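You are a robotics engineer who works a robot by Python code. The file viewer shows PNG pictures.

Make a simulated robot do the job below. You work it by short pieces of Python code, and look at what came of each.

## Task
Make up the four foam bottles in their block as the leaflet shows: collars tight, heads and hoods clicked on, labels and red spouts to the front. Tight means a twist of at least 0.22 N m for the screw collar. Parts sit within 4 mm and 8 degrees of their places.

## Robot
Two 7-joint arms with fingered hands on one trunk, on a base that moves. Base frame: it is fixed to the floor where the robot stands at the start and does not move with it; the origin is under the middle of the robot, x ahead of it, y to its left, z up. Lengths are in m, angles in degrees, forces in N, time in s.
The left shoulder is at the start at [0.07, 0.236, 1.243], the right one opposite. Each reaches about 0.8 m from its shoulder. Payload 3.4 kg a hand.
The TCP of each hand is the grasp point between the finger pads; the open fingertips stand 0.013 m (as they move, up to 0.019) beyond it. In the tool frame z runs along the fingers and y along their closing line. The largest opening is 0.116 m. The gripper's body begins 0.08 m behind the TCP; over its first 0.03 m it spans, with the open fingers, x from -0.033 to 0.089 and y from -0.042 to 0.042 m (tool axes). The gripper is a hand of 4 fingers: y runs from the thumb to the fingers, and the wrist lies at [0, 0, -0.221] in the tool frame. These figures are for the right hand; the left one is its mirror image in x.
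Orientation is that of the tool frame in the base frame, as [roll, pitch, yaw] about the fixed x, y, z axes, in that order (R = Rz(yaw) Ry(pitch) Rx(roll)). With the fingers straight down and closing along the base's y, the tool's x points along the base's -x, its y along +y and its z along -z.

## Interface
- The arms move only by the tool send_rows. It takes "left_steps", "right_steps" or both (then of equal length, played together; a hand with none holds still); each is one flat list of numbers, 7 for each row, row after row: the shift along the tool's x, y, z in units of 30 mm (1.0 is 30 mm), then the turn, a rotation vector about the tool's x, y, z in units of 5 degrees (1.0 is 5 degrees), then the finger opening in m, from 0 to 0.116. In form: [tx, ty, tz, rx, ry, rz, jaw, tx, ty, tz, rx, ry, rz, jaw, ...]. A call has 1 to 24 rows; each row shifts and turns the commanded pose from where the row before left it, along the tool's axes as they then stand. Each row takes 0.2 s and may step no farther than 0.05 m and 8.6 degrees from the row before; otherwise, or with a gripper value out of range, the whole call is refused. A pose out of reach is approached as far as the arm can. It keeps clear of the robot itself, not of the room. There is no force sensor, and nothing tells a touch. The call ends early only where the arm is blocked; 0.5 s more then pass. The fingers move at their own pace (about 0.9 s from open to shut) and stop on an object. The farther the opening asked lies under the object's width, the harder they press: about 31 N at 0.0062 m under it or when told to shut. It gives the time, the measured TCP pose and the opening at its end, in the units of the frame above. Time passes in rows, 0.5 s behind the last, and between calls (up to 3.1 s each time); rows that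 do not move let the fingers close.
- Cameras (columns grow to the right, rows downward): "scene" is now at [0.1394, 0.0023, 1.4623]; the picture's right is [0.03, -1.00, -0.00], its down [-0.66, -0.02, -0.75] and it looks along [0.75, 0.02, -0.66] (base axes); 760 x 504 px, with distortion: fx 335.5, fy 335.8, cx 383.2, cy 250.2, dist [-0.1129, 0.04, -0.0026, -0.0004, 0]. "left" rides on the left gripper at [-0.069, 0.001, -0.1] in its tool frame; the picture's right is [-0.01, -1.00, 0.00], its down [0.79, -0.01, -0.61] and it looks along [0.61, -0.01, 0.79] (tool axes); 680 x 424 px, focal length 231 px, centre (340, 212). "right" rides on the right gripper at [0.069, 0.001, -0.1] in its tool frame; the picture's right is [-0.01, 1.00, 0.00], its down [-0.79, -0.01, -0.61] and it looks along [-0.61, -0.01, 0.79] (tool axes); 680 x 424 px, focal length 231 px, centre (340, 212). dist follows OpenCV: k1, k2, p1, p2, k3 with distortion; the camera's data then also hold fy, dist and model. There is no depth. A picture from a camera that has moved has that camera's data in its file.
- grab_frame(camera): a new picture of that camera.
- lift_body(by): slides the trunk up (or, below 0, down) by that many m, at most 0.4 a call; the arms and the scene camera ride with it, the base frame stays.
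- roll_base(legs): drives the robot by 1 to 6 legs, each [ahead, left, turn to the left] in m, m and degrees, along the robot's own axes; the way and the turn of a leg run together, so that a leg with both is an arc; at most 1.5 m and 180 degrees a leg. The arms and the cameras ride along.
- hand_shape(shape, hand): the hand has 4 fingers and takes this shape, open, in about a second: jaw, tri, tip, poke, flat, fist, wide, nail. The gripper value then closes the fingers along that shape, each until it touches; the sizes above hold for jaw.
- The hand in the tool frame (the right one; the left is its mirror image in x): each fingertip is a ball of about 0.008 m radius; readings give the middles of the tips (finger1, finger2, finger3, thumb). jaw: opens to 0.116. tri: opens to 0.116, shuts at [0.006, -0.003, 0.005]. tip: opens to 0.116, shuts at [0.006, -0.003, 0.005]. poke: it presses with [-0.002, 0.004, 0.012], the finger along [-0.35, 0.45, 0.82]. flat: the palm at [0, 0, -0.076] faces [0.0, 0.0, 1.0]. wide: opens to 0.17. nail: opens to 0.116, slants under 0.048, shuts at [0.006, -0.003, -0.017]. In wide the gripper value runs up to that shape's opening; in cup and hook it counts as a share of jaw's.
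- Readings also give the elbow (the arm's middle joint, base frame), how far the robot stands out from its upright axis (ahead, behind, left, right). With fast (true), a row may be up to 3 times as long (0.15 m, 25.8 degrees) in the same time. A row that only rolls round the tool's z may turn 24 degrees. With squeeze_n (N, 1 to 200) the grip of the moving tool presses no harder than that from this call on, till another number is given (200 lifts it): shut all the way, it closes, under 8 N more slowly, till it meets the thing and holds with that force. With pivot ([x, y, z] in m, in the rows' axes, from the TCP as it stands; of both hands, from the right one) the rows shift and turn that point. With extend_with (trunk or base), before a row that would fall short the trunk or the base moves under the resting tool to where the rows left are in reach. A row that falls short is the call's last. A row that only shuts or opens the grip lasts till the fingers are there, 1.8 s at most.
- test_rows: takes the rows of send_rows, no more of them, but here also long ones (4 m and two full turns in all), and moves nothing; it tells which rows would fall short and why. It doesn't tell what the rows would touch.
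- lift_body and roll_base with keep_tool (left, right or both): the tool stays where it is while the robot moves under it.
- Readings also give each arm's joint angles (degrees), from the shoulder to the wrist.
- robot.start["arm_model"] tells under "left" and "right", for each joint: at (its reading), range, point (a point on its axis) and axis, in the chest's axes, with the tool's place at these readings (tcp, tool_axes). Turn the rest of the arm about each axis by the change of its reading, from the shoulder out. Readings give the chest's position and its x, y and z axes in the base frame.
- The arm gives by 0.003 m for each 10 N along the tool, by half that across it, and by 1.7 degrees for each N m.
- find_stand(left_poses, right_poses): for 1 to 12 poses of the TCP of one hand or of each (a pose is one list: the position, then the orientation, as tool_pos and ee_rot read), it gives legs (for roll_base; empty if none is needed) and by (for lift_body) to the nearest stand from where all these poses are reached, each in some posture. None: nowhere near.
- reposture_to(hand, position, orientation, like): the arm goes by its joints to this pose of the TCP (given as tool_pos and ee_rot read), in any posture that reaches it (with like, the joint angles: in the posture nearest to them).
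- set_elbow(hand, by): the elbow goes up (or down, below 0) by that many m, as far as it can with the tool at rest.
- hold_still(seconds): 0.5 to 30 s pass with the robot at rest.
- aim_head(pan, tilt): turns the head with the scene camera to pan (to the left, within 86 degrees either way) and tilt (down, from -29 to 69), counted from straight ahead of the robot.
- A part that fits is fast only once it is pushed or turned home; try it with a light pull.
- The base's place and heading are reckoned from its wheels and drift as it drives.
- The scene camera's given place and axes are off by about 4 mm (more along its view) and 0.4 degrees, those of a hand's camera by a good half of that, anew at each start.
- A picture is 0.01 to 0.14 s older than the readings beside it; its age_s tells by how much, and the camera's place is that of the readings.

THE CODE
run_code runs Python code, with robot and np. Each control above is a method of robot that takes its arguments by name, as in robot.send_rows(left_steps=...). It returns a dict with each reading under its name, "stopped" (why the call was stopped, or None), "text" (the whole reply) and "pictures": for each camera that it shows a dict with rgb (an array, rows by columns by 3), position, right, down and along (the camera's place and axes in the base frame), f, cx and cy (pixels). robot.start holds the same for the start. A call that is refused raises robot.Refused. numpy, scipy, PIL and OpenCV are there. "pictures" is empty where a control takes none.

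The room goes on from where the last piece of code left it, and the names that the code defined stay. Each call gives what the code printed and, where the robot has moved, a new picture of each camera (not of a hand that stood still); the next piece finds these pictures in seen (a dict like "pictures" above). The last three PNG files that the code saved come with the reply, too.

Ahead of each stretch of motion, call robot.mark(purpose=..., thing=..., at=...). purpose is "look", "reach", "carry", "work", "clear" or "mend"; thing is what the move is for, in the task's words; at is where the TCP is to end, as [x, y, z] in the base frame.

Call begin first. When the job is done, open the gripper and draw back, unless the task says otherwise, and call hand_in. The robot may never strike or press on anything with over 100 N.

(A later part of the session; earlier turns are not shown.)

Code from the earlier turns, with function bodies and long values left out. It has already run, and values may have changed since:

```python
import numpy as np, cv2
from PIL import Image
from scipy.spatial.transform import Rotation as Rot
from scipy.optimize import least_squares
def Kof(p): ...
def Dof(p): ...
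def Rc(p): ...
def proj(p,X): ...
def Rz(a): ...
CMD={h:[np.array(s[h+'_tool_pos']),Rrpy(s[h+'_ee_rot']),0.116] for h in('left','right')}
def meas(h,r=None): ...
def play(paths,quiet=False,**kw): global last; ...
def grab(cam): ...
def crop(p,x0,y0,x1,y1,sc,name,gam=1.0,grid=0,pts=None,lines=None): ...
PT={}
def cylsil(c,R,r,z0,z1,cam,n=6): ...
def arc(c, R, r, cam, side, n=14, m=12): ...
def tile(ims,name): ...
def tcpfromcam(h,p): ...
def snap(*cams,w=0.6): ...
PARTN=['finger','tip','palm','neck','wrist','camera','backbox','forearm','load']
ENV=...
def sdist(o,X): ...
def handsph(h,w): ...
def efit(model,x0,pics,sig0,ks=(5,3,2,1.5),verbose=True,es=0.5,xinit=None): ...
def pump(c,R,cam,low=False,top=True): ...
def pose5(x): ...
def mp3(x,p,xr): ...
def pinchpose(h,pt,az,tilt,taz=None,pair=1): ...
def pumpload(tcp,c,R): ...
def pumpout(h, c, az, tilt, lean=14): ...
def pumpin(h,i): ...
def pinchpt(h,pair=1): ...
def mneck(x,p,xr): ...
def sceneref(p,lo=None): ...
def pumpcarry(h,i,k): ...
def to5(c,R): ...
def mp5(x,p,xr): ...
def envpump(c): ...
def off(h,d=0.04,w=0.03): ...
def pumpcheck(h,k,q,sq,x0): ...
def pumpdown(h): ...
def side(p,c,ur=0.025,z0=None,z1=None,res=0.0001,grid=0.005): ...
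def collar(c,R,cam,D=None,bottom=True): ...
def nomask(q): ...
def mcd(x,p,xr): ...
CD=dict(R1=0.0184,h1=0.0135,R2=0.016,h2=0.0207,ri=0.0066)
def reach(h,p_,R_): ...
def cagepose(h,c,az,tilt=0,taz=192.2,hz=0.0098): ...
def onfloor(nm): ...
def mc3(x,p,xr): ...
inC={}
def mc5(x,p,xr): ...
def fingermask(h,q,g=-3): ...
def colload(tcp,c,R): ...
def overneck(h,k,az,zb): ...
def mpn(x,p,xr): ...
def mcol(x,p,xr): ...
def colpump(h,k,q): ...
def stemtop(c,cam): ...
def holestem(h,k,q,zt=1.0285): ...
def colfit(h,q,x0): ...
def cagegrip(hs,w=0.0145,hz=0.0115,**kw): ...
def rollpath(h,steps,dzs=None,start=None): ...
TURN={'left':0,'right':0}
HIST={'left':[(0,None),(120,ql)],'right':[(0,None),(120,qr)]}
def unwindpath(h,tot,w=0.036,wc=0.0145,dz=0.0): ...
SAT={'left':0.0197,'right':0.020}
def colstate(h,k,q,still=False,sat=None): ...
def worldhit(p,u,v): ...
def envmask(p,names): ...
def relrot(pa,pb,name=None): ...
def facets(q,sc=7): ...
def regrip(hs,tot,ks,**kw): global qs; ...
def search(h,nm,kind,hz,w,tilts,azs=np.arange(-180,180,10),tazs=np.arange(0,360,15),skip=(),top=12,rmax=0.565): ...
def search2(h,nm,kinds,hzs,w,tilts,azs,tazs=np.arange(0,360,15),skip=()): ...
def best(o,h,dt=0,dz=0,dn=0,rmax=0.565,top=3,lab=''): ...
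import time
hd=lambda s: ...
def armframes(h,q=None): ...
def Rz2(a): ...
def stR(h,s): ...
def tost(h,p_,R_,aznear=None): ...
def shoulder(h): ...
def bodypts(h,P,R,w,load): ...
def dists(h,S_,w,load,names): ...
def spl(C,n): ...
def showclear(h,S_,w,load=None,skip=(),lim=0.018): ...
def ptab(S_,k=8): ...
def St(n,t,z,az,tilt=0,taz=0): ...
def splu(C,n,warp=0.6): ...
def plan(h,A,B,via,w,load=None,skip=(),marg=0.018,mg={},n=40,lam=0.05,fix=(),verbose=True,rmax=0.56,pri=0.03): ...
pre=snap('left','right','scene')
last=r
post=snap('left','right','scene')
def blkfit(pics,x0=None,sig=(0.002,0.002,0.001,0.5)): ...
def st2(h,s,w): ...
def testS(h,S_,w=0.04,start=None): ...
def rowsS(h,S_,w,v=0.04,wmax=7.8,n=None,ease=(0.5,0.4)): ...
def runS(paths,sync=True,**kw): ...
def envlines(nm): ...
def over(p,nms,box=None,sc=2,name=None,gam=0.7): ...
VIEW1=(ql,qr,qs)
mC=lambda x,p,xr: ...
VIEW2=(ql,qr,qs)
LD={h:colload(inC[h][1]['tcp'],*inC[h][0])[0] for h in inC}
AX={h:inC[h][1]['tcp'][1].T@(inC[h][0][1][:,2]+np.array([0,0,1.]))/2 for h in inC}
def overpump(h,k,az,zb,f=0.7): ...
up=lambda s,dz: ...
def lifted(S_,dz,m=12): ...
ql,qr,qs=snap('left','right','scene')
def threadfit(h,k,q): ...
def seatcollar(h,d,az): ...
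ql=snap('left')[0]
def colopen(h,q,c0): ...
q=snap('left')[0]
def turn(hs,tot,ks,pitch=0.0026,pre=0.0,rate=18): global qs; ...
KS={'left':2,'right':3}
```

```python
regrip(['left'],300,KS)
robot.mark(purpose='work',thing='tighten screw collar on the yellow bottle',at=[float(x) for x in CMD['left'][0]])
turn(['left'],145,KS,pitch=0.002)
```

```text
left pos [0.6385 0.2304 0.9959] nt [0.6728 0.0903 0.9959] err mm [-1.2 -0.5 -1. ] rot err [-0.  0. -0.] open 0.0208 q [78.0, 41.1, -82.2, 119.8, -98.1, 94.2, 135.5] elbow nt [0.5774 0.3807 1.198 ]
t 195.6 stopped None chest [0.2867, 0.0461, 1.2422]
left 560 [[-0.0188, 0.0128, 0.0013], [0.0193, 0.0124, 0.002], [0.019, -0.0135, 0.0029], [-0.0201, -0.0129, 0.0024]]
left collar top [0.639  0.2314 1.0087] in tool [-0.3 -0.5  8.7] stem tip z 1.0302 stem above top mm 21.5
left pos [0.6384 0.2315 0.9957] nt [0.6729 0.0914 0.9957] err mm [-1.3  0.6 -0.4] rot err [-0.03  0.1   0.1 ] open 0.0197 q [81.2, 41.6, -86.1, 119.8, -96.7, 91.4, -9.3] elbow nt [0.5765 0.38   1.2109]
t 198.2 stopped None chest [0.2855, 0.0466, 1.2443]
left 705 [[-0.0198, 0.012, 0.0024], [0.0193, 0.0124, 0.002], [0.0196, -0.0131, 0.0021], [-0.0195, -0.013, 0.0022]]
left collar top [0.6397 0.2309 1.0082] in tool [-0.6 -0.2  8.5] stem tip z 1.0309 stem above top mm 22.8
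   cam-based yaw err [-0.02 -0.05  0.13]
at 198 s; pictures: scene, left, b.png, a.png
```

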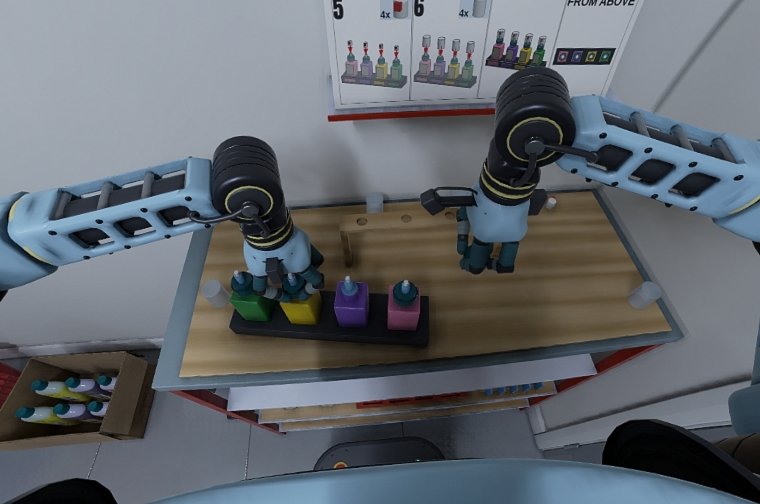

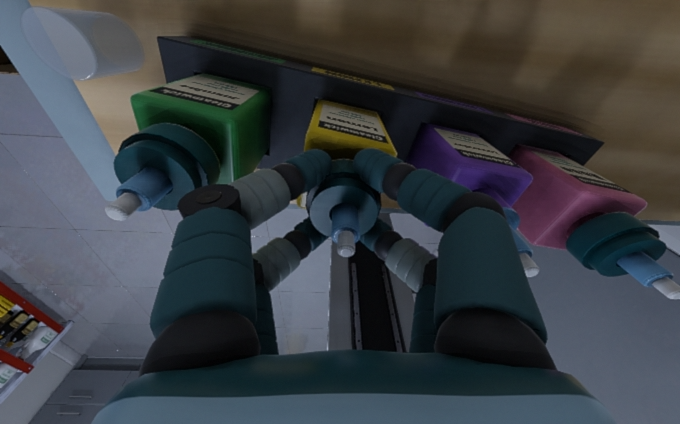

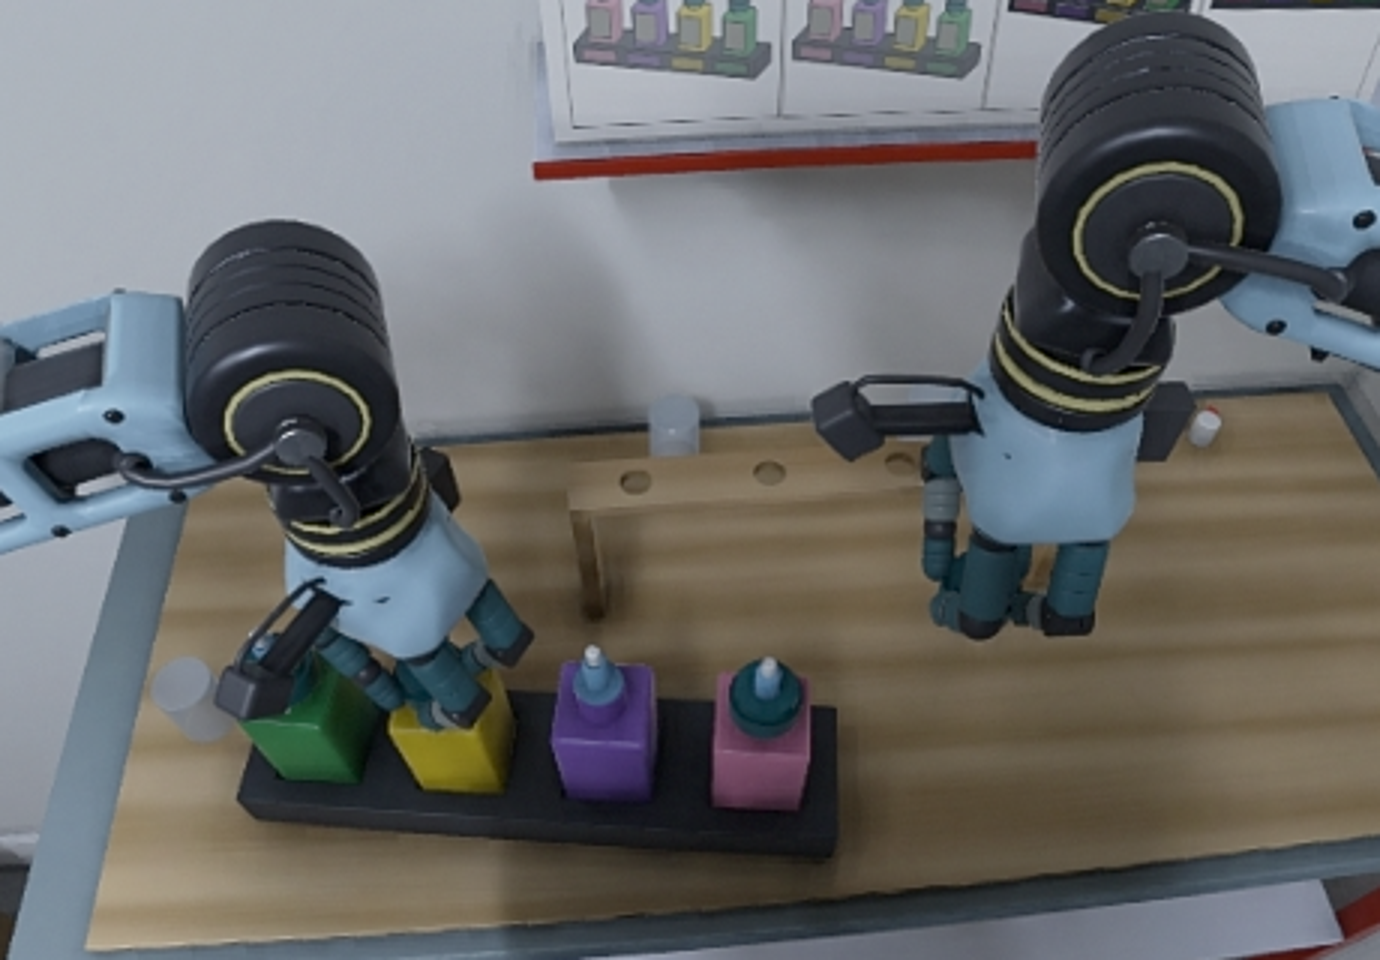

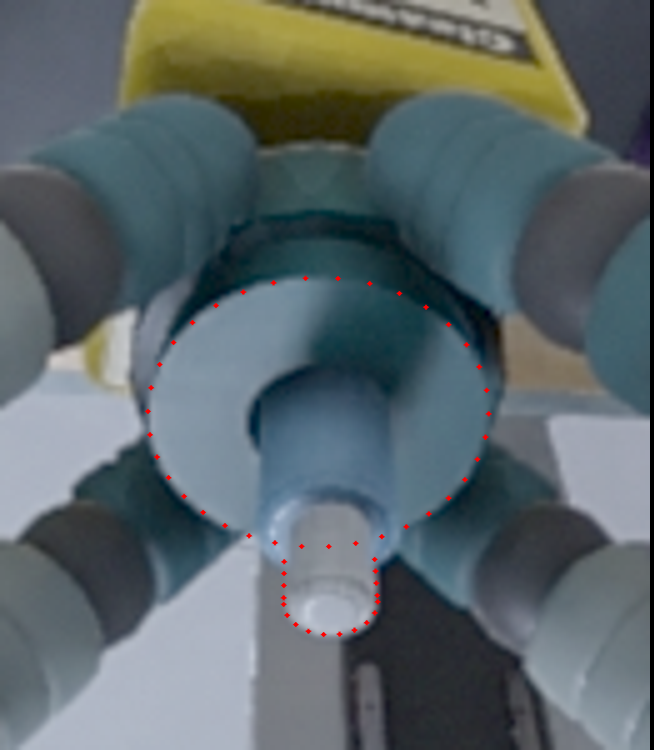

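```python
def lag(h):
    a,Ra=tcpfromcam(h,grab(h));return np.mean([np.degrees(Rot.from_matrix(R@CMD[h][1].T).as_rotvec())[2] for R in(Ra,meas(h)[1])])
turn(['left'],25,KS,pitch=0.001);print('lag',lag('left'))
```

```text
left pos [0.6386 0.2314 0.9957] nt [0.6731 0.0912 0.9957] err mm [-1.1  0.5 -0.3] rot err [-0.18  0.13  0.3 ] open 0.0198 q [81.6, 41.6, -86.4, 119.7, -96.5, 91.2, -34.1] elbow nt [0.5802 0.3804 1.2151]
t 199.4 stopped None chest [0.2856, 0.0467, 1.2443]
left 730 [[-0.0198, 0.012, 0.0024], [0.0193, 0.0124, 0.002], [0.0196, -0.0131, 0.0021], [-0.0195, -0.013, 0.0022]]
left collar top [0.6398 0.2305 1.0084] in tool [-0.7 -0.1  8.5] stem tip z 1.0303 stem above top mm 21.9
   cam-based yaw err [-0.12 -0.02  0.26]
lag 0.2813872842138764
at 199 s; pictures: scene, left, a.png
```

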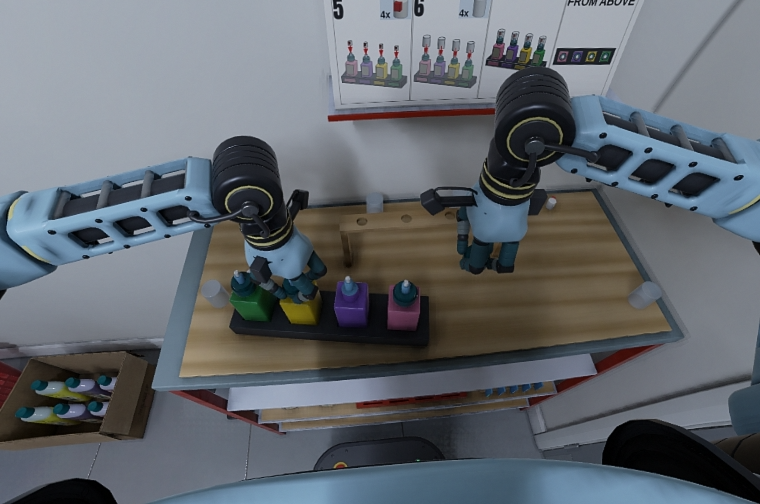

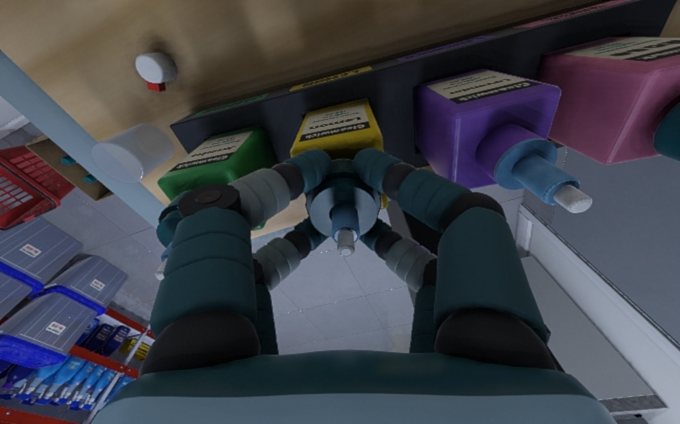

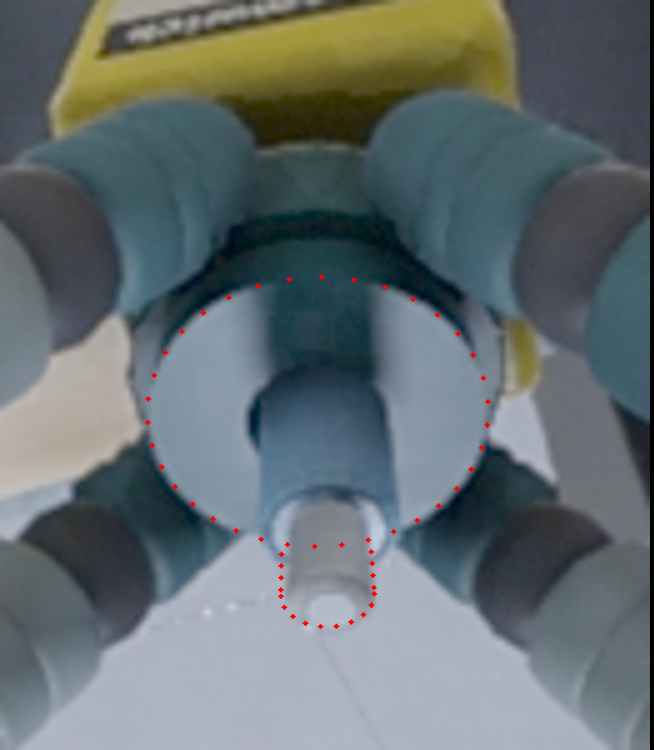

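```python
turn(['left'],22,KS,pitch=0.001);print('lag',lag('left'))
```

```text
left pos [0.6387 0.2312 0.9957] nt [0.6731 0.091  0.9957] err mm [-1.   0.3 -0.3] rot err [-0.14 -0.03  1.  ] open 0.0195 q [83.6, 41.6, -88.0, 119.9, -95.6, 90.1, -55.2] elbow nt [0.5801 0.3845 1.2192]
t 200.6 stopped None chest [0.2856, 0.0476, 1.2422]
left 752 [[-0.0198, 0.012, 0.0024], [0.0193, 0.0124, 0.002], [0.0193, -0.0129, 0.003], [-0.0201, -0.0118, 0.0019]]
left collar top [0.6397 0.2299 1.0083] in tool [-0.9 -0.3  8.3] stem tip z 1.0299 stem above top mm 21.6
   cam-based yaw err [-0.24 -0.21  0.88]
lag 0.9418761885514448
at 201 s; pictures: scene, left, a.png
```

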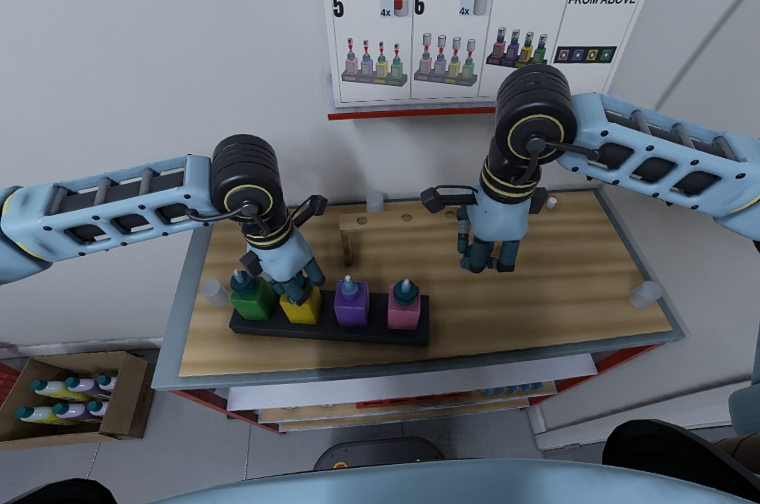

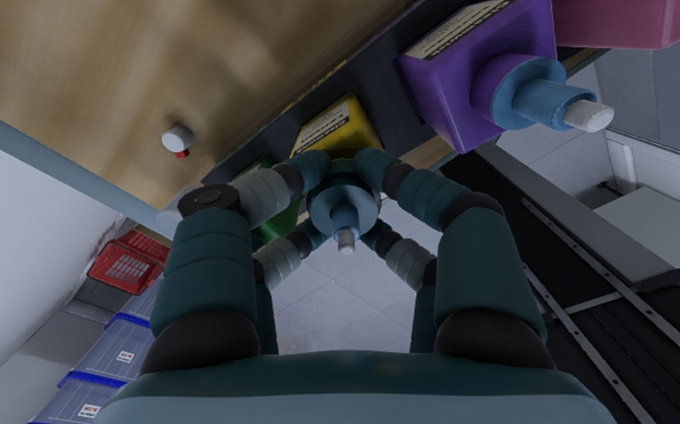

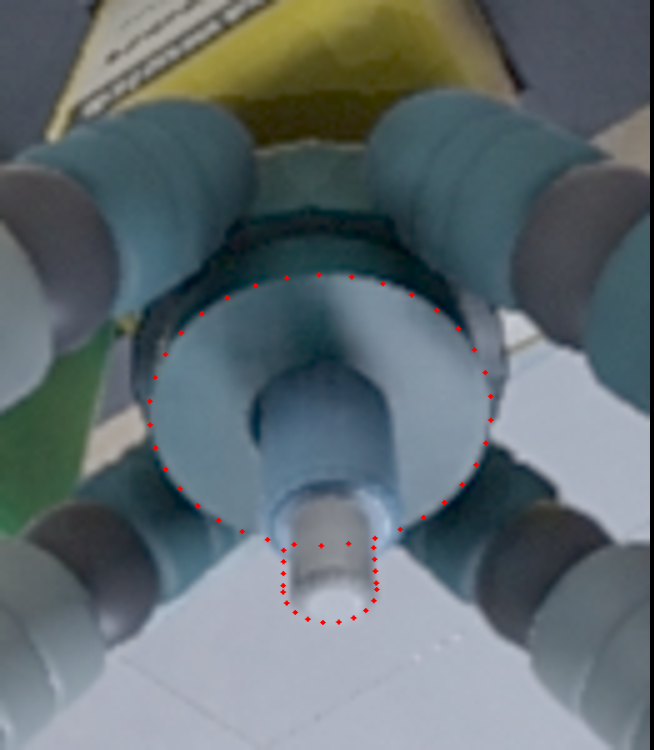

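```python
c=CMD['left'][0];ENV['C2']=[('cyl',np.r_[c[:2],0.9925],0.0184,0.007),('cyl',np.r_[c[:2],0.996],0.016,0.0105)]
HP={'headA':[post[0],pre[0],HIST['left'][-1][1],HIST['left'][-2][1],VIEW2[0]],'headB':[VIEW2[1],VIEW1[0],VIEW2[0],post[1],pre[1]]}
def cr(p,X,half=0.022,size=280,gam=0.7,pts=None,lines=None):
    u,v=proj(p,X);d=(X-p['position'])@p['along'];k=int(max(8,half/d*p['f']*1.2));x0=int(np.clip(u-k,0,p['rgb'].shape[1]-2*k));y0=int(np.clip(v-k,0,p['rgb'].shape[0]-2*k))
    im=crop(p,x0,y0,x0+2*k,y0+2*k,max(1,int(np.ceil(size/(2*k)))),None,gam,pts=pts,lines=lines);return cv2.resize(im,(size,size),interpolation=cv2.INTER_AREA)
Image.fromarray(np.vstack([np.hstack([cr(p,onfloor(k)+[0,0,0.01],size=300) for p in v]) for k,v in HP.items()])).save('a.png')
```

```text
at 201 s; pictures: a.png
```

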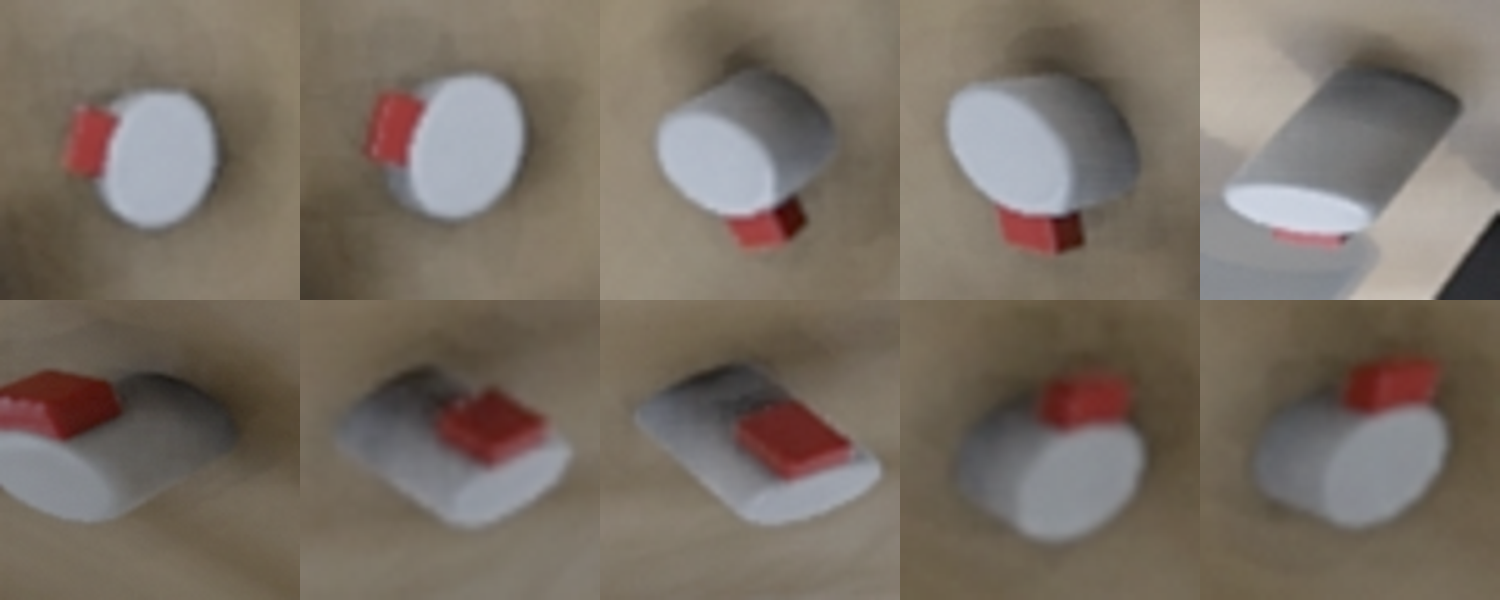

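```python
HD=dict(r=0.009,h=0.0205,L=0.013,w=0.009,z0=0.011,z1=0.019)
def patch(p,X,half=0.021,ss=2):
    u,v=proj(p,X);d=(X-p['position'])@p['along'];k=int(max(8,half/d*p['f']*1.3));H_,W_=p['rgb'].shape[:2]
    x0,x1,y0,y1=max(0,int(u)-k),min(W_,int(u)+k),max(0,int(v)-k),min(H_,int(v)+k)
    a=p['rgb'][y0:y1,x0:x1].astype(float)+1;rg=(a[...,0]-a[...,1])/(a[...,0]+a[...,1]);br=(a[...,2]-a[...,0])/(a[...,2]+a[...,0])
    edge=np.ones(rg.shape,bool);edge[2:-2,2:-2]=False;rw,bw=np.median(rg[edge]),np.median(br[edge])
    fr=np.clip((rg-rw-0.03)/(max(np.percentile(rg,99.3),0.35)-rw-0.09),0,1);fw=np.clip((br-bw-0.015)/(np.percentile(br,95)-bw-0.05),0,1)*(1-fr)
    uu,vv=np.meshgrid(np.arange(x0,x1),np.arange(y0,y1));n_=cv2.undistortPoints(np.c_[uu.ravel(),vv.ravel()].astype(float)[:,None],Kof(p),Dof(p))[:,0]
    return dict(p=p,fr=fr,fw=fw,n=n_,shape=rg.shape,box=(x0,y0,x1,y1),wt=(~p['mask'][y0:y1,x0:x1])*1.0)
def sd2poly(P,poly):
    hull_=poly[cv2.convexHull(poly.astype(np.float32),returnPoints=False)[:,0]];e=np.roll(hull_,-1,0)-hull_;L=np.linalg.norm(e,axis=1);ok=L>1e-9;e=e[ok]/L[ok,None];hull_=hull_[ok]
    nn=np.c_[e[:,1],-e[:,0]];sg=-np.sign(((hull_.mean(0)-hull_)*nn).sum(1));return (((P[:,None]-hull_)*nn).sum(2)*sg).max(1)
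_u=np.arange(28)*np.pi/14
def headpts(c,R,D):
    cyl=np.vstack([np.c_[D['r']*np.cos(_u),D['r']*np.sin(_u),0*_u+z] for z in(0,D['h'])]);x0=np.sqrt(max(D['r']**2-D['w']**2/4,1e-8))
    box=np.array([[x,y,z] for x in(x0,D['L']) for y in(-D['w']/2,D['w']/2) for z in(D['z0'],D['z1'])]);return cyl@R.T+c,box@R.T+c
def rendhead(pa,c,R,D,o2=(0,0)):
    p=pa['p'];cyl,box=headpts(c,R,D);f=lambda X:(lambda Y:Y[:,:2]/Y[:,2:])((X-p['position'])@Rc(p))*p['f']+o2;P=pa['n']*p['f'];sm=lambda d:1/(1+np.exp(np.clip(d/0.42,-30,30)))
    mc=sm(sd2poly(P,f(cyl)));mb=sm(sd2poly(P,f(box)));cam=R.T@(p['position']-c);cosv=cam[0]/np.hypot(*cam[:2])
    # what of the cylinder hides the spout: its top, and the half nearer to the camera than the spout's root
    a=np.arctan2(cam[1],cam[0]);hide=cyl[28:] if cosv>0.35 else np.vstack([cyl[28:],cyl[:28][np.cos(_u)<(0.85 if cosv>-0.35 else 2)]])
    fr=mb*(1-sm(sd2poly(P,f(hide))));return fr.reshape(pa['shape']),(mc*(1-fr)).reshape(pa['shape'])
def fitheads(sets,x0s,freeD=True,sigo=0.0007,z=None):
    names=list(sets);pas={k:[patch(p,np.r_[x0s[k][:2],0.881]) for p in v] for k,v in sets.items()};keys=list(HD) if freeD else[];npic=sum(len(v) for v in pas.values())
    def unpack(x):
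        D=dict(HD);D.update({k:HD[k]+x[i]*1e-3 for i,k in enumerate(keys)});y=x[len(keys):]
        return D,{k:np.array(x0s[k])+y[3*i:3*i+3]*[1e-3,1e-3,5] for i,k in enumerate(names)},y[3*len(names):].reshape(-1,2)
    def res(x,vis=False):
        D,X,O=unpack(x);r_=[];j=0;ims=[]
        for k in names:
            for pa in pas[k]:
                c=np.r_[X[k][:2],0.871];s=sigo*pa['p']['f']/((c-pa['p']['position'])@pa['p']['along']);fr,fw=rendhead(pa,c,Rz(X[k][2]),D,O[j]*s);j+=1
                r_+=[((fr-pa['fr'])*pa['wt']).ravel()*1.5,((fw-pa['fw'])*pa['wt']).ravel()*0.8]
                if vis: ims.append(np.vstack([cv2.resize((np.dstack([np.clip(a+b,0,1),b,b])*255).astype(np.uint8),(150,150)) for a,b in((pa['fr'],pa['fw']),(fr,fw))]))
        return ims if vis else np.r_[np.concatenate(r_),O.ravel()*1.0,x[:len(keys)]*0.3]
    o=least_squares(res,np.zeros(len(keys)+3*len(names)+2*npic),diff_step=None,loss='soft_l1',f_scale=0.5,max_nfev=25);D,X,O=unpack(o.x)
    print({k:round(v*1000,2) for k,v in D.items()},X,'offsets',np.round(np.abs(O).mean(),2));return D,X,res(o.x,True)
t0=time.time();D_,X_,ims=fitheads(HP,{'headA':[0.7077,0.3649,152],'headB':[0.7829,-0.0818,57]});tile(ims,'a.png');print(time.time()-t0)
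```

```text
{'r': np.float64(9.55), 'h': np.float64(19.53), 'L': np.float64(14.73), 'w': np.float64(8.14), 'z0': np.float64(10.02), 'z1': np.float64(18.64)} {'headA': array([  0.7086,   0.366 , 155.4279]), 'headB': array([ 0.7828, -0.0829, 45.4669])} offsets 1.16
92.69922208786011
at 201 s; pictures: a.png
```

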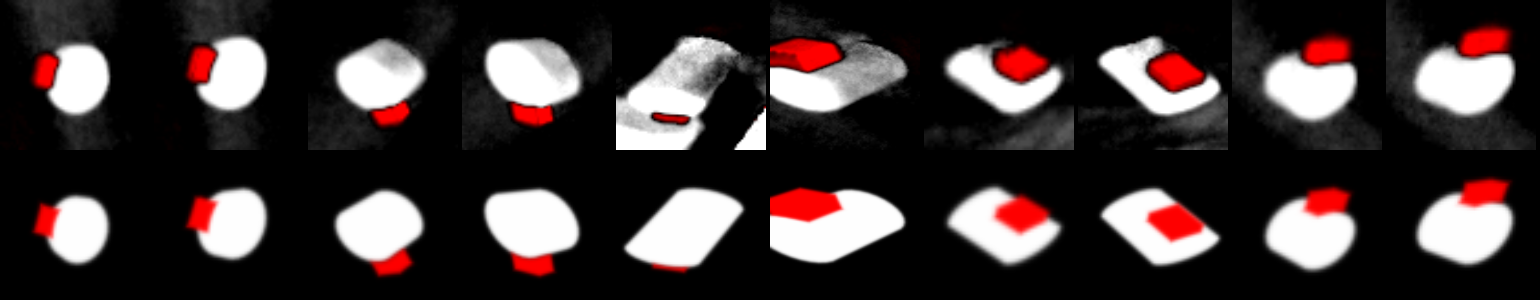

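```python
HD.update(r=0.0093,h=0.0195,L=0.0143,w=0.008,z0=0.010,z1=0.0185)
SP={'headA':155.4,'headB':46,'headC':12,'headD':12}
def sethead(k,xy,sp=None):
    PT[k][:2]=xy
    if sp is not None: SP[k]=sp
    ENV[k]=[('cyl',np.r_[xy,0.871+HD['h']/2],HD['r'],HD['h']/2),('box',np.r_[xy,0.871+0.0142]+Rz(SP[k])@[0.0105,0,0],Rz(SP[k]),np.array([0.004,0.004,0.0043]))]
sethead('headA',X_['headA'][:2]);sethead('headB',X_['headB'][:2]);sethead('headC',PT['headC'][:2].copy());sethead('headD',PT['headD'][:2].copy())
def gst(h,nm,az,tilt,taz=None,pair=1,hz=0.0125,back=0.0):
    p_,R_=pinchpose(h,np.r_[PT[nm][:2],0.871+hz],az,tilt,taz,pair);return tost(h,p_-R_[:,2]*back,R_,az)
for az in(130,140,155):
    for ti in(0,10,20):
        print(az,ti,end=' ');showclear('left',gst('left','headA',az,ti)[None],0.032,skip=('table','headA'),lim=0.03)
```

```text
130 0 left clear: block/finger 0@0, green/finger 7@0, block/tip 12@0, green/palm 20@0, green/tip 29@0 | reach max 0.445
130 10 left clear: block/finger -2@0, green/finger 2@0, block/tip 12@0, green/palm 16@0, green/tip 29@0 | reach max 0.427
130 20 left clear: block/finger -4@0, green/finger -1@0, block/tip 12@0, green/palm 17@0, hoodA/camera 25@0, green/tip 29@0 | reach max 0.413
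140 0 left clear: block/finger 5@0, green/finger 12@0, block/tip 14@0, green/palm 23@0 | reach max 0.448
140 10 left clear: block/finger 2@0, green/finger 6@0, green/palm 14@0, block/tip 14@0, C1/palm 29@0 | reach max 0.424
140 20 left clear: block/finger -1@0, green/finger 1@0, green/palm 14@0, block/tip 15@0, hoodA/camera 25@0, C1/palm 29@0 | reach max 0.405
155 0 left clear: block/finger 12@0, block/tip 19@0, green/finger 23@0, green/palm 29@0 | reach max 0.451
155 10 left clear: block/finger 7@0, green/palm 15@0, green/finger 16@0, block/tip 20@0, C1/palm 26@0 | reach max 0.420
155 20 left clear: block/finger 2@0, green/palm 5@0, green/finger 8@0, block/tip 20@0, C1/palm 20@0, hoodA/camera 26@0, P1/palm 26@0 | reach max 0.394
at 201 s; pictures: none, as the robot has not moved
```

```python
def scanhead(h,nm,top=10,tilts=(0,8,15,22,30),skip=(),rel=(-25,-12,0,12,25),dtaz=(0,-25,25),w=0.032):
    out=[]
    for flip in(0,180):
        for d in rel:
            az=(SP[nm]+flip+d+180)%360-180
            for pair in(1,-1):
                for ti in tilts:
                    for dt in (dtaz if ti else(0,)):
                        s=gst(h,nm,az,ti,az+(0 if pair==1 else 180)+dt,pair);D,tag,L=dists(h,s[None],w,None,[k for k in ENV if k not in(nm,'table')+tuple(skip)])
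                        k=min(D,key=lambda k:D[k].min());tb=dists(h,s[None],w,None,['table'])[0]['table'].min()
                        if L[0]<0.565 and tb>0.001: out.append((round(float(D[k].min())*1000),k+'/'+PARTN[int(tag[D[k][0].argmin()])],'az %.0f rel %d pair %d tilt %d dtaz %d reach %.2f'%(az,flip+d,pair,ti,dt,L[0]),pair,ti))
    out.sort(key=lambda o:-o[0]);print(h,nm)
    for o in [o for o in out if o[3]==1][:top]+[o for o in out if o[3]==-1][:3]: print('  ',*o[:3])
    return out
oA=scanhead('left','headA');oB=scanhead('right','headB');oC=scanhead('right','headC',tilts=(0,4,8,15,22,30),rel=(-40,-30,-15,0,15,30,40),dtaz=(0,-25,25,180,150,210));oD=scanhead('right','headD')
```

```text
left headA
   20 block/finger az 167 rel 12 pair 1 tilt 0 dtaz 0 reach 0.45
   17 block/finger az 167 rel 12 pair 1 tilt 8 dtaz -25 reach 0.43
   15 block/finger az 167 rel 12 pair 1 tilt 8 dtaz 0 reach 0.42
   15 block/finger az 167 rel 12 pair 1 tilt 8 dtaz 25 reach 0.42
   15 green/camera az -180 rel 25 pair 1 tilt 8 dtaz -25 reach 0.43
   12 block/finger az 155 rel 0 pair 1 tilt 0 dtaz 0 reach 0.45
   11 block/finger az 155 rel 0 pair 1 tilt 8 dtaz -25 reach 0.44
   10 green/palm az 167 rel 12 pair 1 tilt 15 dtaz 0 reach 0.40
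   10 green/camera az -180 rel 25 pair 1 tilt 0 dtaz 0 reach 0.45
   10 green/camera az -180 rel 25 pair 1 tilt 15 dtaz 0 reach 0.40
   28 block/finger az 0 rel 205 pair -1 tilt 0 dtaz 0 reach 0.45
   24 block/finger az 0 rel 205 pair -1 tilt 8 dtaz 0 reach 0.42
   24 hoodA/finger az 0 rel 205 pair -1 tilt 8 dtaz -25 reach 0.43
right headB
   2 rack/finger az -134 rel 180 pair 1 tilt 22 dtaz 0 reach 0.37
   2 rack/finger az -122 rel 192 pair 1 tilt 30 dtaz 0 reach 0.37
   0 rack/finger az -159 rel 155 pair 1 tilt 30 dtaz 0 reach 0.33
   -2 rack/finger az -134 rel 180 pair 1 tilt 30 dtaz 0 reach 0.35
   -2 rack/finger az -122 rel 192 pair 1 tilt 22 dtaz 0 reach 0.38
   -3 rack/finger az -146 rel 168 pair 1 tilt 15 dtaz 0 reach 0.38
   -5 rack/finger az -159 rel 155 pair 1 tilt 22 dtaz 0 reach 0.36
   -6 rack/finger az -146 rel 168 pair 1 tilt 22 dtaz 0 reach 0.36
   -6 rack/finger az -146 rel 168 pair 1 tilt 30 dtaz 0 reach 0.34
   -7 rack/palm az -134 rel 180 pair 1 tilt 15 dtaz 0 reach 0.38
   7 rack/backbox az -159 rel 155 pair -1 tilt 0 dtaz 0 reach 0.40
   3 rack/finger az -146 rel 168 pair -1 tilt 0 dtaz 0 reach 0.40
   2 rack/finger az 46 rel 0 pair -1 tilt 22 dtaz 0 reach 0.37
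right headC
   5 wall/camera az -28 rel -40 pair 1 tilt 0 dtaz 0 reach 0.54
   2 wall/camera az -28 rel -40 pair 1 tilt 4 dtaz -25 reach 0.55
   0 wall/camera az -18 rel -30 pair 1 tilt 0 dtaz 0 reach 0.54
   -1 wall/camera az -28 rel -40 pair 1 tilt 4 dtaz 0 reach 0.55
   -1 wall/camera az -28 rel -40 pair 1 tilt 8 dtaz -25 reach 0.55
   -2 wall/camera az -28 rel -40 pair 1 tilt 4 dtaz 25 reach 0.56
   -3 hoodC/finger az 52 rel 40 pair 1 tilt 8 dtaz 25 reach 0.56
   -3 hoodC/finger az -153 rel 195 pair 1 tilt 30 dtaz 0 reach 0.47
   -4 rack/camera az -153 rel 195 pair 1 tilt 22 dtaz 0 reach 0.50
   -5 wall/camera az -18 rel -30 pair 1 tilt 4 dtaz -25 reach 0.55
   -2 hoodC/finger az 27 rel 15 pair -1 tilt 22 dtaz 0 reach 0.50
   -2 rack/camera az 152 rel 140 pair -1 tilt 4 dtaz 25 reach 0.56
   -2 rack/camera az 152 rel 140 pair -1 tilt 8 dtaz -25 reach 0.55
right headD
   15 wall/tip az -168 rel 180 pair 1 tilt 30 dtaz 0 reach 0.52
   13 wall/tip az -168 rel 180 pair 1 tilt 22 dtaz 0 reach 0.54
   11 wall/tip az -180 rel 168 pair 1 tilt 30 dtaz 0 reach 0.52
   11 wall/tip az -156 rel 192 pair 1 tilt 30 dtaz 0 reach 0.53
   9 wall/tip az -180 rel 168 pair 1 tilt 22 dtaz 0 reach 0.54
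   9 wall/tip az -156 rel 192 pair 1 tilt 22 dtaz 0 reach 0.55
   8 wall/tip az 167 rel 155 pair 1 tilt 30 dtaz 0 reach 0.51
   8 wall/tip az -143 rel 205 pair 1 tilt 30 dtaz 0 reach 0.55
   7 wall/tip az -180 rel 168 pair 1 tilt 15 dtaz 0 reach 0.56
   6 wall/tip az 167 rel 155 pair 1 tilt 22 dtaz 0 reach 0.54
   11 wall/tip az 0 rel -12 pair -1 tilt 30 dtaz 0 reach 0.52
   11 wall/tip az 24 rel 12 pair -1 tilt 30 dtaz 0 reach 0.53
   10 wall/camera az 12 rel 0 pair -1 tilt 30 dtaz 0 reach 0.52
at 201 s; pictures: none, as the robot has not moved
```

```python
def scanhead2(h,nm,tilts=(0,4,8,12,18,25,32,40),w=0.030,top=8,skip=()):
    names=[k for k in ENV if k not in(nm,'table')+tuple(skip)];names=[k for k in names if min(sdist(o,onfloor(nm)[None]+[0,0,0.1]).min() for o in ENV[k])<0.25];S_=[];key=[]
    for rel in list(range(-36,37,9))+list(range(144,217,9))+[90,-90]:
        az=(SP[nm]+rel+180)%360-180
        for pair in(1,-1):
            for ti in tilts:
                for ta in (np.arange(0,360,20)+az if ti else[0]):
                    s=gst(h,nm,az,ti,ta,pair,hz=0.0135);R_=stR(h,s)[0]
                    if abs(R_[2,1])>np.sin(np.radians(8.1)): continue
                    S_.append(s);key.append((az,rel,pair,ti,(ta+180)%360-180))
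    S_=np.array(S_);D,tag,L=dists(h,S_,w,None,names+['table']);tb=D.pop('table').min(1);M=np.array([D[k].min(1) for k in names]);out=[]
    for i in np.where((tb>0.001)&(L<0.565))[0]:
        k=names[M[:,i].argmin()];out.append((M[:,i].min()*1000,k+'/'+PARTN[int(tag[D[k][i].argmin()])],*key[i],L[i]))
    out.sort(key=lambda o:-o[0]);print(h,nm);seen_={}
    for o in out:
        kk=(o[3],o[4])
        if kk in seen_: continue
        seen_[kk]=1;print('   %.0f %s az %.0f rel %d pair %d tilt %d taz %.0f reach %.2f'%o)
        if len(seen_)>=top: break
    return out
oA=scanhead2('left','headA');oB=scanhead2('right','headB');oC=scanhead2('right','headC');oCl=scanhead2('left','headC',top=4);oD=scanhead2('right','headD',top=12)
```

```text
left headA
   30 block/finger az 2 rel 207 pair -1 tilt 4 taz 2 reach 0.47
   25 block/finger az -7 rel 198 pair -1 tilt 4 taz 13 reach 0.47
   24 hoodA/finger az 11 rel 216 pair -1 tilt 4 taz -9 reach 0.47
   24 block/finger az 173 rel 18 pair 1 tilt 8 taz 93 reach 0.46
   21 green/camera az -178 rel 27 pair 1 tilt 8 taz 102 reach 0.45
   20 block/finger az 164 rel 9 pair 1 tilt 4 taz 4 reach 0.47
   20 block/finger az -16 rel 189 pair -1 tilt 4 taz 4 reach 0.47
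   15 block/finger az 155 rel 0 pair 1 tilt 4 taz 15 reach 0.47
right headB
   14 rack/backbox az -161 rel 153 pair -1 tilt 4 taz -161 reach 0.38
   14 rack/backbox az -170 rel 144 pair -1 tilt 4 taz -170 reach 0.38
   13 rack/finger az 136 rel 90 pair 1 tilt 40 taz 136 reach 0.38
   13 rack/finger az -44 rel -90 pair -1 tilt 40 taz 136 reach 0.38
   11 rack/finger az -152 rel 162 pair -1 tilt 4 taz -172 reach 0.38
   7 rack/finger az -170 rel 144 pair 1 tilt 40 taz -170 reach 0.31
   7 rack/finger az 10 rel -36 pair -1 tilt 40 taz -170 reach 0.31
   6 rack/finger az -161 rel 153 pair 1 tilt 40 taz -161 reach 0.31
right headC
   12 wall/finger az 102 rel 90 pair -1 tilt 18 taz -98 reach 0.53
   12 wall/finger az -78 rel -90 pair 1 tilt 18 taz -98 reach 0.53
   10 ledge/forearm az -24 rel -36 pair 1 tilt 4 taz -144 reach 0.53
   6 wall/camera az -15 rel -27 pair 1 tilt 4 taz -175 reach 0.53
   3 wall/camera az -6 rel -18 pair 1 tilt 4 taz -166 reach 0.53
   1 wall/camera az 3 rel -9 pair 1 tilt 4 taz -177 reach 0.53
   0 wall/camera az 12 rel 0 pair 1 tilt 4 taz -168 reach 0.52
   -1 hoodC/finger az 48 rel 36 pair 1 tilt 8 taz 128 reach 0.53
left headC
right headD
   19 wall/tip az 12 rel 0 pair -1 tilt 40 taz -168 reach 0.50
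   19 wall/tip az -168 rel 180 pair 1 tilt 40 taz -168 reach 0.50
   16 wall/tip az 21 rel 9 pair -1 tilt 40 taz -159 reach 0.51
   16 wall/tip az -159 rel 189 pair 1 tilt 40 taz -159 reach 0.51
   16 wall/tip az -177 rel 171 pair 1 tilt 40 taz -177 reach 0.49
   16 wall/tip az 3 rel -9 pair -1 tilt 40 taz -177 reach 0.49
   13 wall/tip az 30 rel 18 pair -1 tilt 40 taz -150 reach 0.52
   13 wall/tip az -150 rel 198 pair 1 tilt 40 taz -150 reach 0.52
   13 wall/tip az -6 rel -18 pair -1 tilt 40 taz 174 reach 0.49
   13 wall/tip az 174 rel 162 pair 1 tilt 40 taz 174 reach 0.49
   12 wall/tip az 39 rel 27 pair -1 tilt 40 taz -141 reach 0.54
   12 wall/tip az -141 rel 207 pair 1 tilt 40 taz -141 reach 0.54
at 201 s; pictures: none, as the robot has not moved
```

```python
def handgap(rl,rr_):
    n=max(len(rl),len(rr_));rl=rl+[rl[-1]]*(n-len(rl));rr_=rr_+[rr_[-1]]*(n-len(rr_));g=[]
    for a,b in zip(rl,rr_):
        Xa,ra,_,_=bodypts('left',a[0][None],a[1][None],a[2],None);Xb,rb,_,_=bodypts('right',b[0][None],b[1][None],b[2],None)
        g.append((np.linalg.norm(Xa[0][:,None]-Xb[0][None],axis=2)-ra[:,None]-rb[None]).min())
    print('hand gap mm',np.round(np.array(g)*1000).astype(int))
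def cur(h,az): return tost(h,*CMD[h][:2],az)
AL=cur('left',-30);print(AL)
VA=gst('left','headA',-17,3,10,-1,back=0.032)
pL=plan('left',AL,VA,[up(AL,0.05),St(0.70,0.11,1.07,-28),St(0.77,0.17,1.02,-20),St(0.785,0.195,0.96,-17,3,10)],0.036,lam=0.015,pri=0.015,fix=(1,),mg={'P2':0.012,'C2':0.005,'yellow':0.008});ptab(pL,8)
AX['right']=inC['right'][1]['tcp'][1].T@inC['right'][0][1][:,2]
AR=cur('right',100);BR=tost('right',*overpump('right',3,100,1.038),100)
pR=splu(np.array([AR,St(0.662,-0.08,1.075,100),up(BR,0.02),BR]),100,0);showclear('right',pR,0.0145,LD['right'])
rl=[[CMD['left'][0],CMD['left'][1],0.036]]+rowsS('left',pL,[0.036,0.036,0.032],[0.02,0.03,0.035,0.035,0.02]);rr_=[list(CMD['right'])]*5+rowsS('right',pR,0.0145,[0.035,0.035,0.02]);print(len(rl),len(rr_));handgap(rl,rr_)
```

```text
[  0.6397   0.2309   0.996  -32.      -0.      -0.    ]
left clear: C2/tip 6@3, yellow/tip 7@0, P2/tip 10@2, C2/finger 10@0, yellow/finger 14@0, P2/finger 14@0, C1/tip 18@57, P1/tip 18@33 | reach max 0.457
   nt [0.674 0.091 0.996] az -32 tilt 0.0 taz 0
   nt [0.675 0.093 1.033] az -32 tilt 0.2 taz 28
   nt [0.693 0.113 1.046] az -30 tilt 1.0 taz 25
   nt [0.72  0.134 1.032] az -26 tilt 1.5 taz 22
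   nt [0.746 0.154 1.012] az -22 tilt 1.9 taz 19
   nt [0.766 0.171 0.986] az -20 tilt 2.2 taz 15
   nt [0.78  0.186 0.955] az -18 tilt 2.6 taz 12
   nt [0.788 0.199 0.919] az -17 tilt 3.0 taz 10
right clear: P3/load 17@99 | reach max 0.397
12 13
hand gap mm [131 129 126 133 162 169 166 160 154 150 141 128 125]
at 201 s; pictures: none, as the robot has not moved
```

```python
robot.mark(purpose='carry',thing='screw collar for the purple bottle',at=[float(x) for x in BR[:3]])
play({'left':rl,'right':rr_})
ql,qr,qs=snap('left','right','scene')
xc,xp,im=colpump('right',3,qr);inC['right']=(pose5(xc),qr)
tile([im,cr(ql,onfloor('headA')+[0,0,0.01],size=500)],'a.png');VA_pic=ql
```

```text
left pos [0.727  0.3602 0.918 ] nt [0.7867 0.1984 0.918 ] err mm [-1.6 -0.5 -1.1] rot err [ 0.04 -0.09  0.13] open 0.0329 q [76.3, 44.1, -89.0, 89.4, -98.0, 83.5, -73.5] elbow nt [0.5662 0.3925 1.1937]
right pos [0.6419 0.1432 1.0496] nt [0.6577 0.0043 1.0496] err mm [-1.8 -0.8 -1.9] rot err [ 0.14 -0.1  -0.  ] open 0.0174 q [86.5, 16.2, -81.5, 107.0, -91.4, 97.9, -87.2] elbow nt [ 0.6283 -0.2995  1.2293]
t 205.5 stopped None chest [0.2853, 0.0482, 1.2427]
right collar [0.6429 0.1438 1.0378 0.0268 0.0381] in tool [-0.0525 -0.9301 13.7095] 
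  pump [ 0.6457  0.1462  0.9979  0.0073 -0.043 ] body top - collar xy, tool axes mm [1.7862 3.1974]
at 205 s; pictures: scene, right, left, a.png
```

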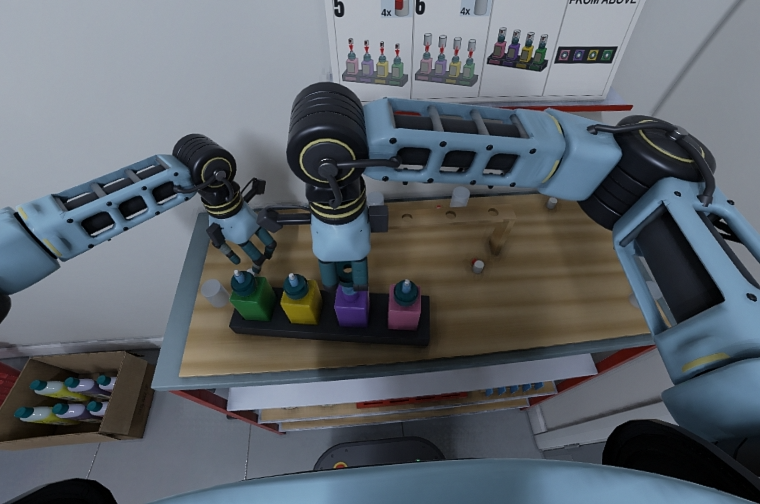

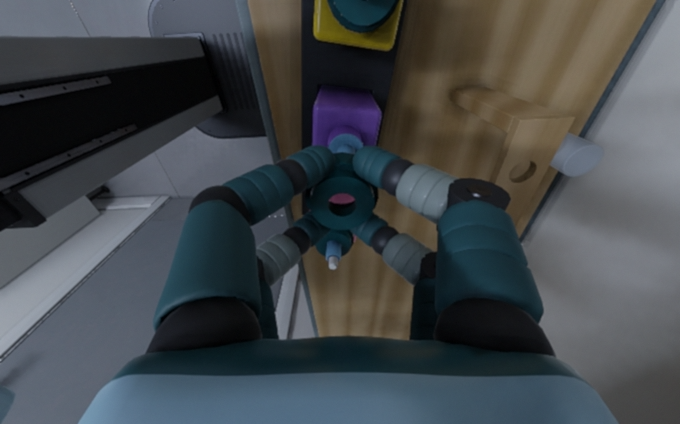

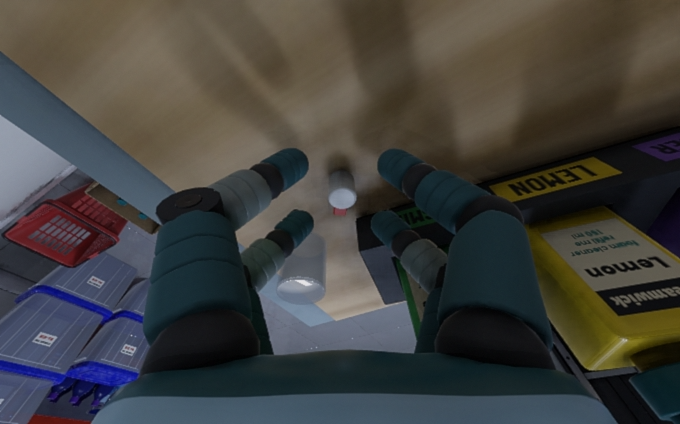

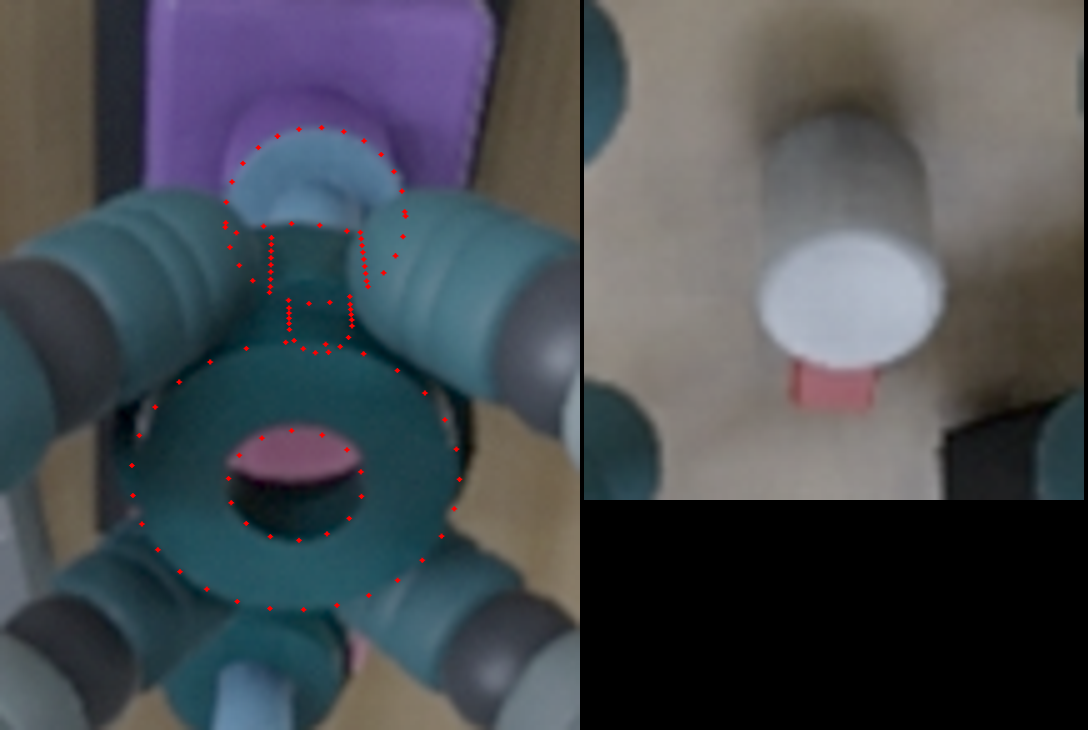

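```python
h='right';p_,R_,j=CMD[h];d=R_@[0.0013,0.0031,0];d[2]=0
tg=p_+d+[0,0,1.0045-xc[2]]
play({h:[[p_+d*0.9+[0,0,-0.005],R_,j],[p_+d+[0,0,-0.018],R_,j],[tg+[0,0,0.005],R_,j],[tg,R_,j]]})
qr=snap('right')[0]
d,im=threadfit('right',3,qr);tile([im],'a.png')
```

```text
right pos [0.645  0.1442 1.0176] nt [0.6609 0.0046 1.0176] err mm [-1.6 -1.6 -0.6] rot err [ 0.04 -0.12 -0.  ] open 0.0174 q [83.7, 16.3, -84.7, 106.4, -95.2, 94.8, -88.0] elbow nt [ 0.6267 -0.2978  1.2165]
t 206.9 stopped None chest [0.2853, 0.0484, 1.2427]
right collar [0.6453 0.1451 1.0048 0.0072 0.3526] stem [0.6456 0.1457 1.0289] stem - hole, tool axes mm [0.5532 0.2752]
at 207 s; pictures: scene, right, a.png
```

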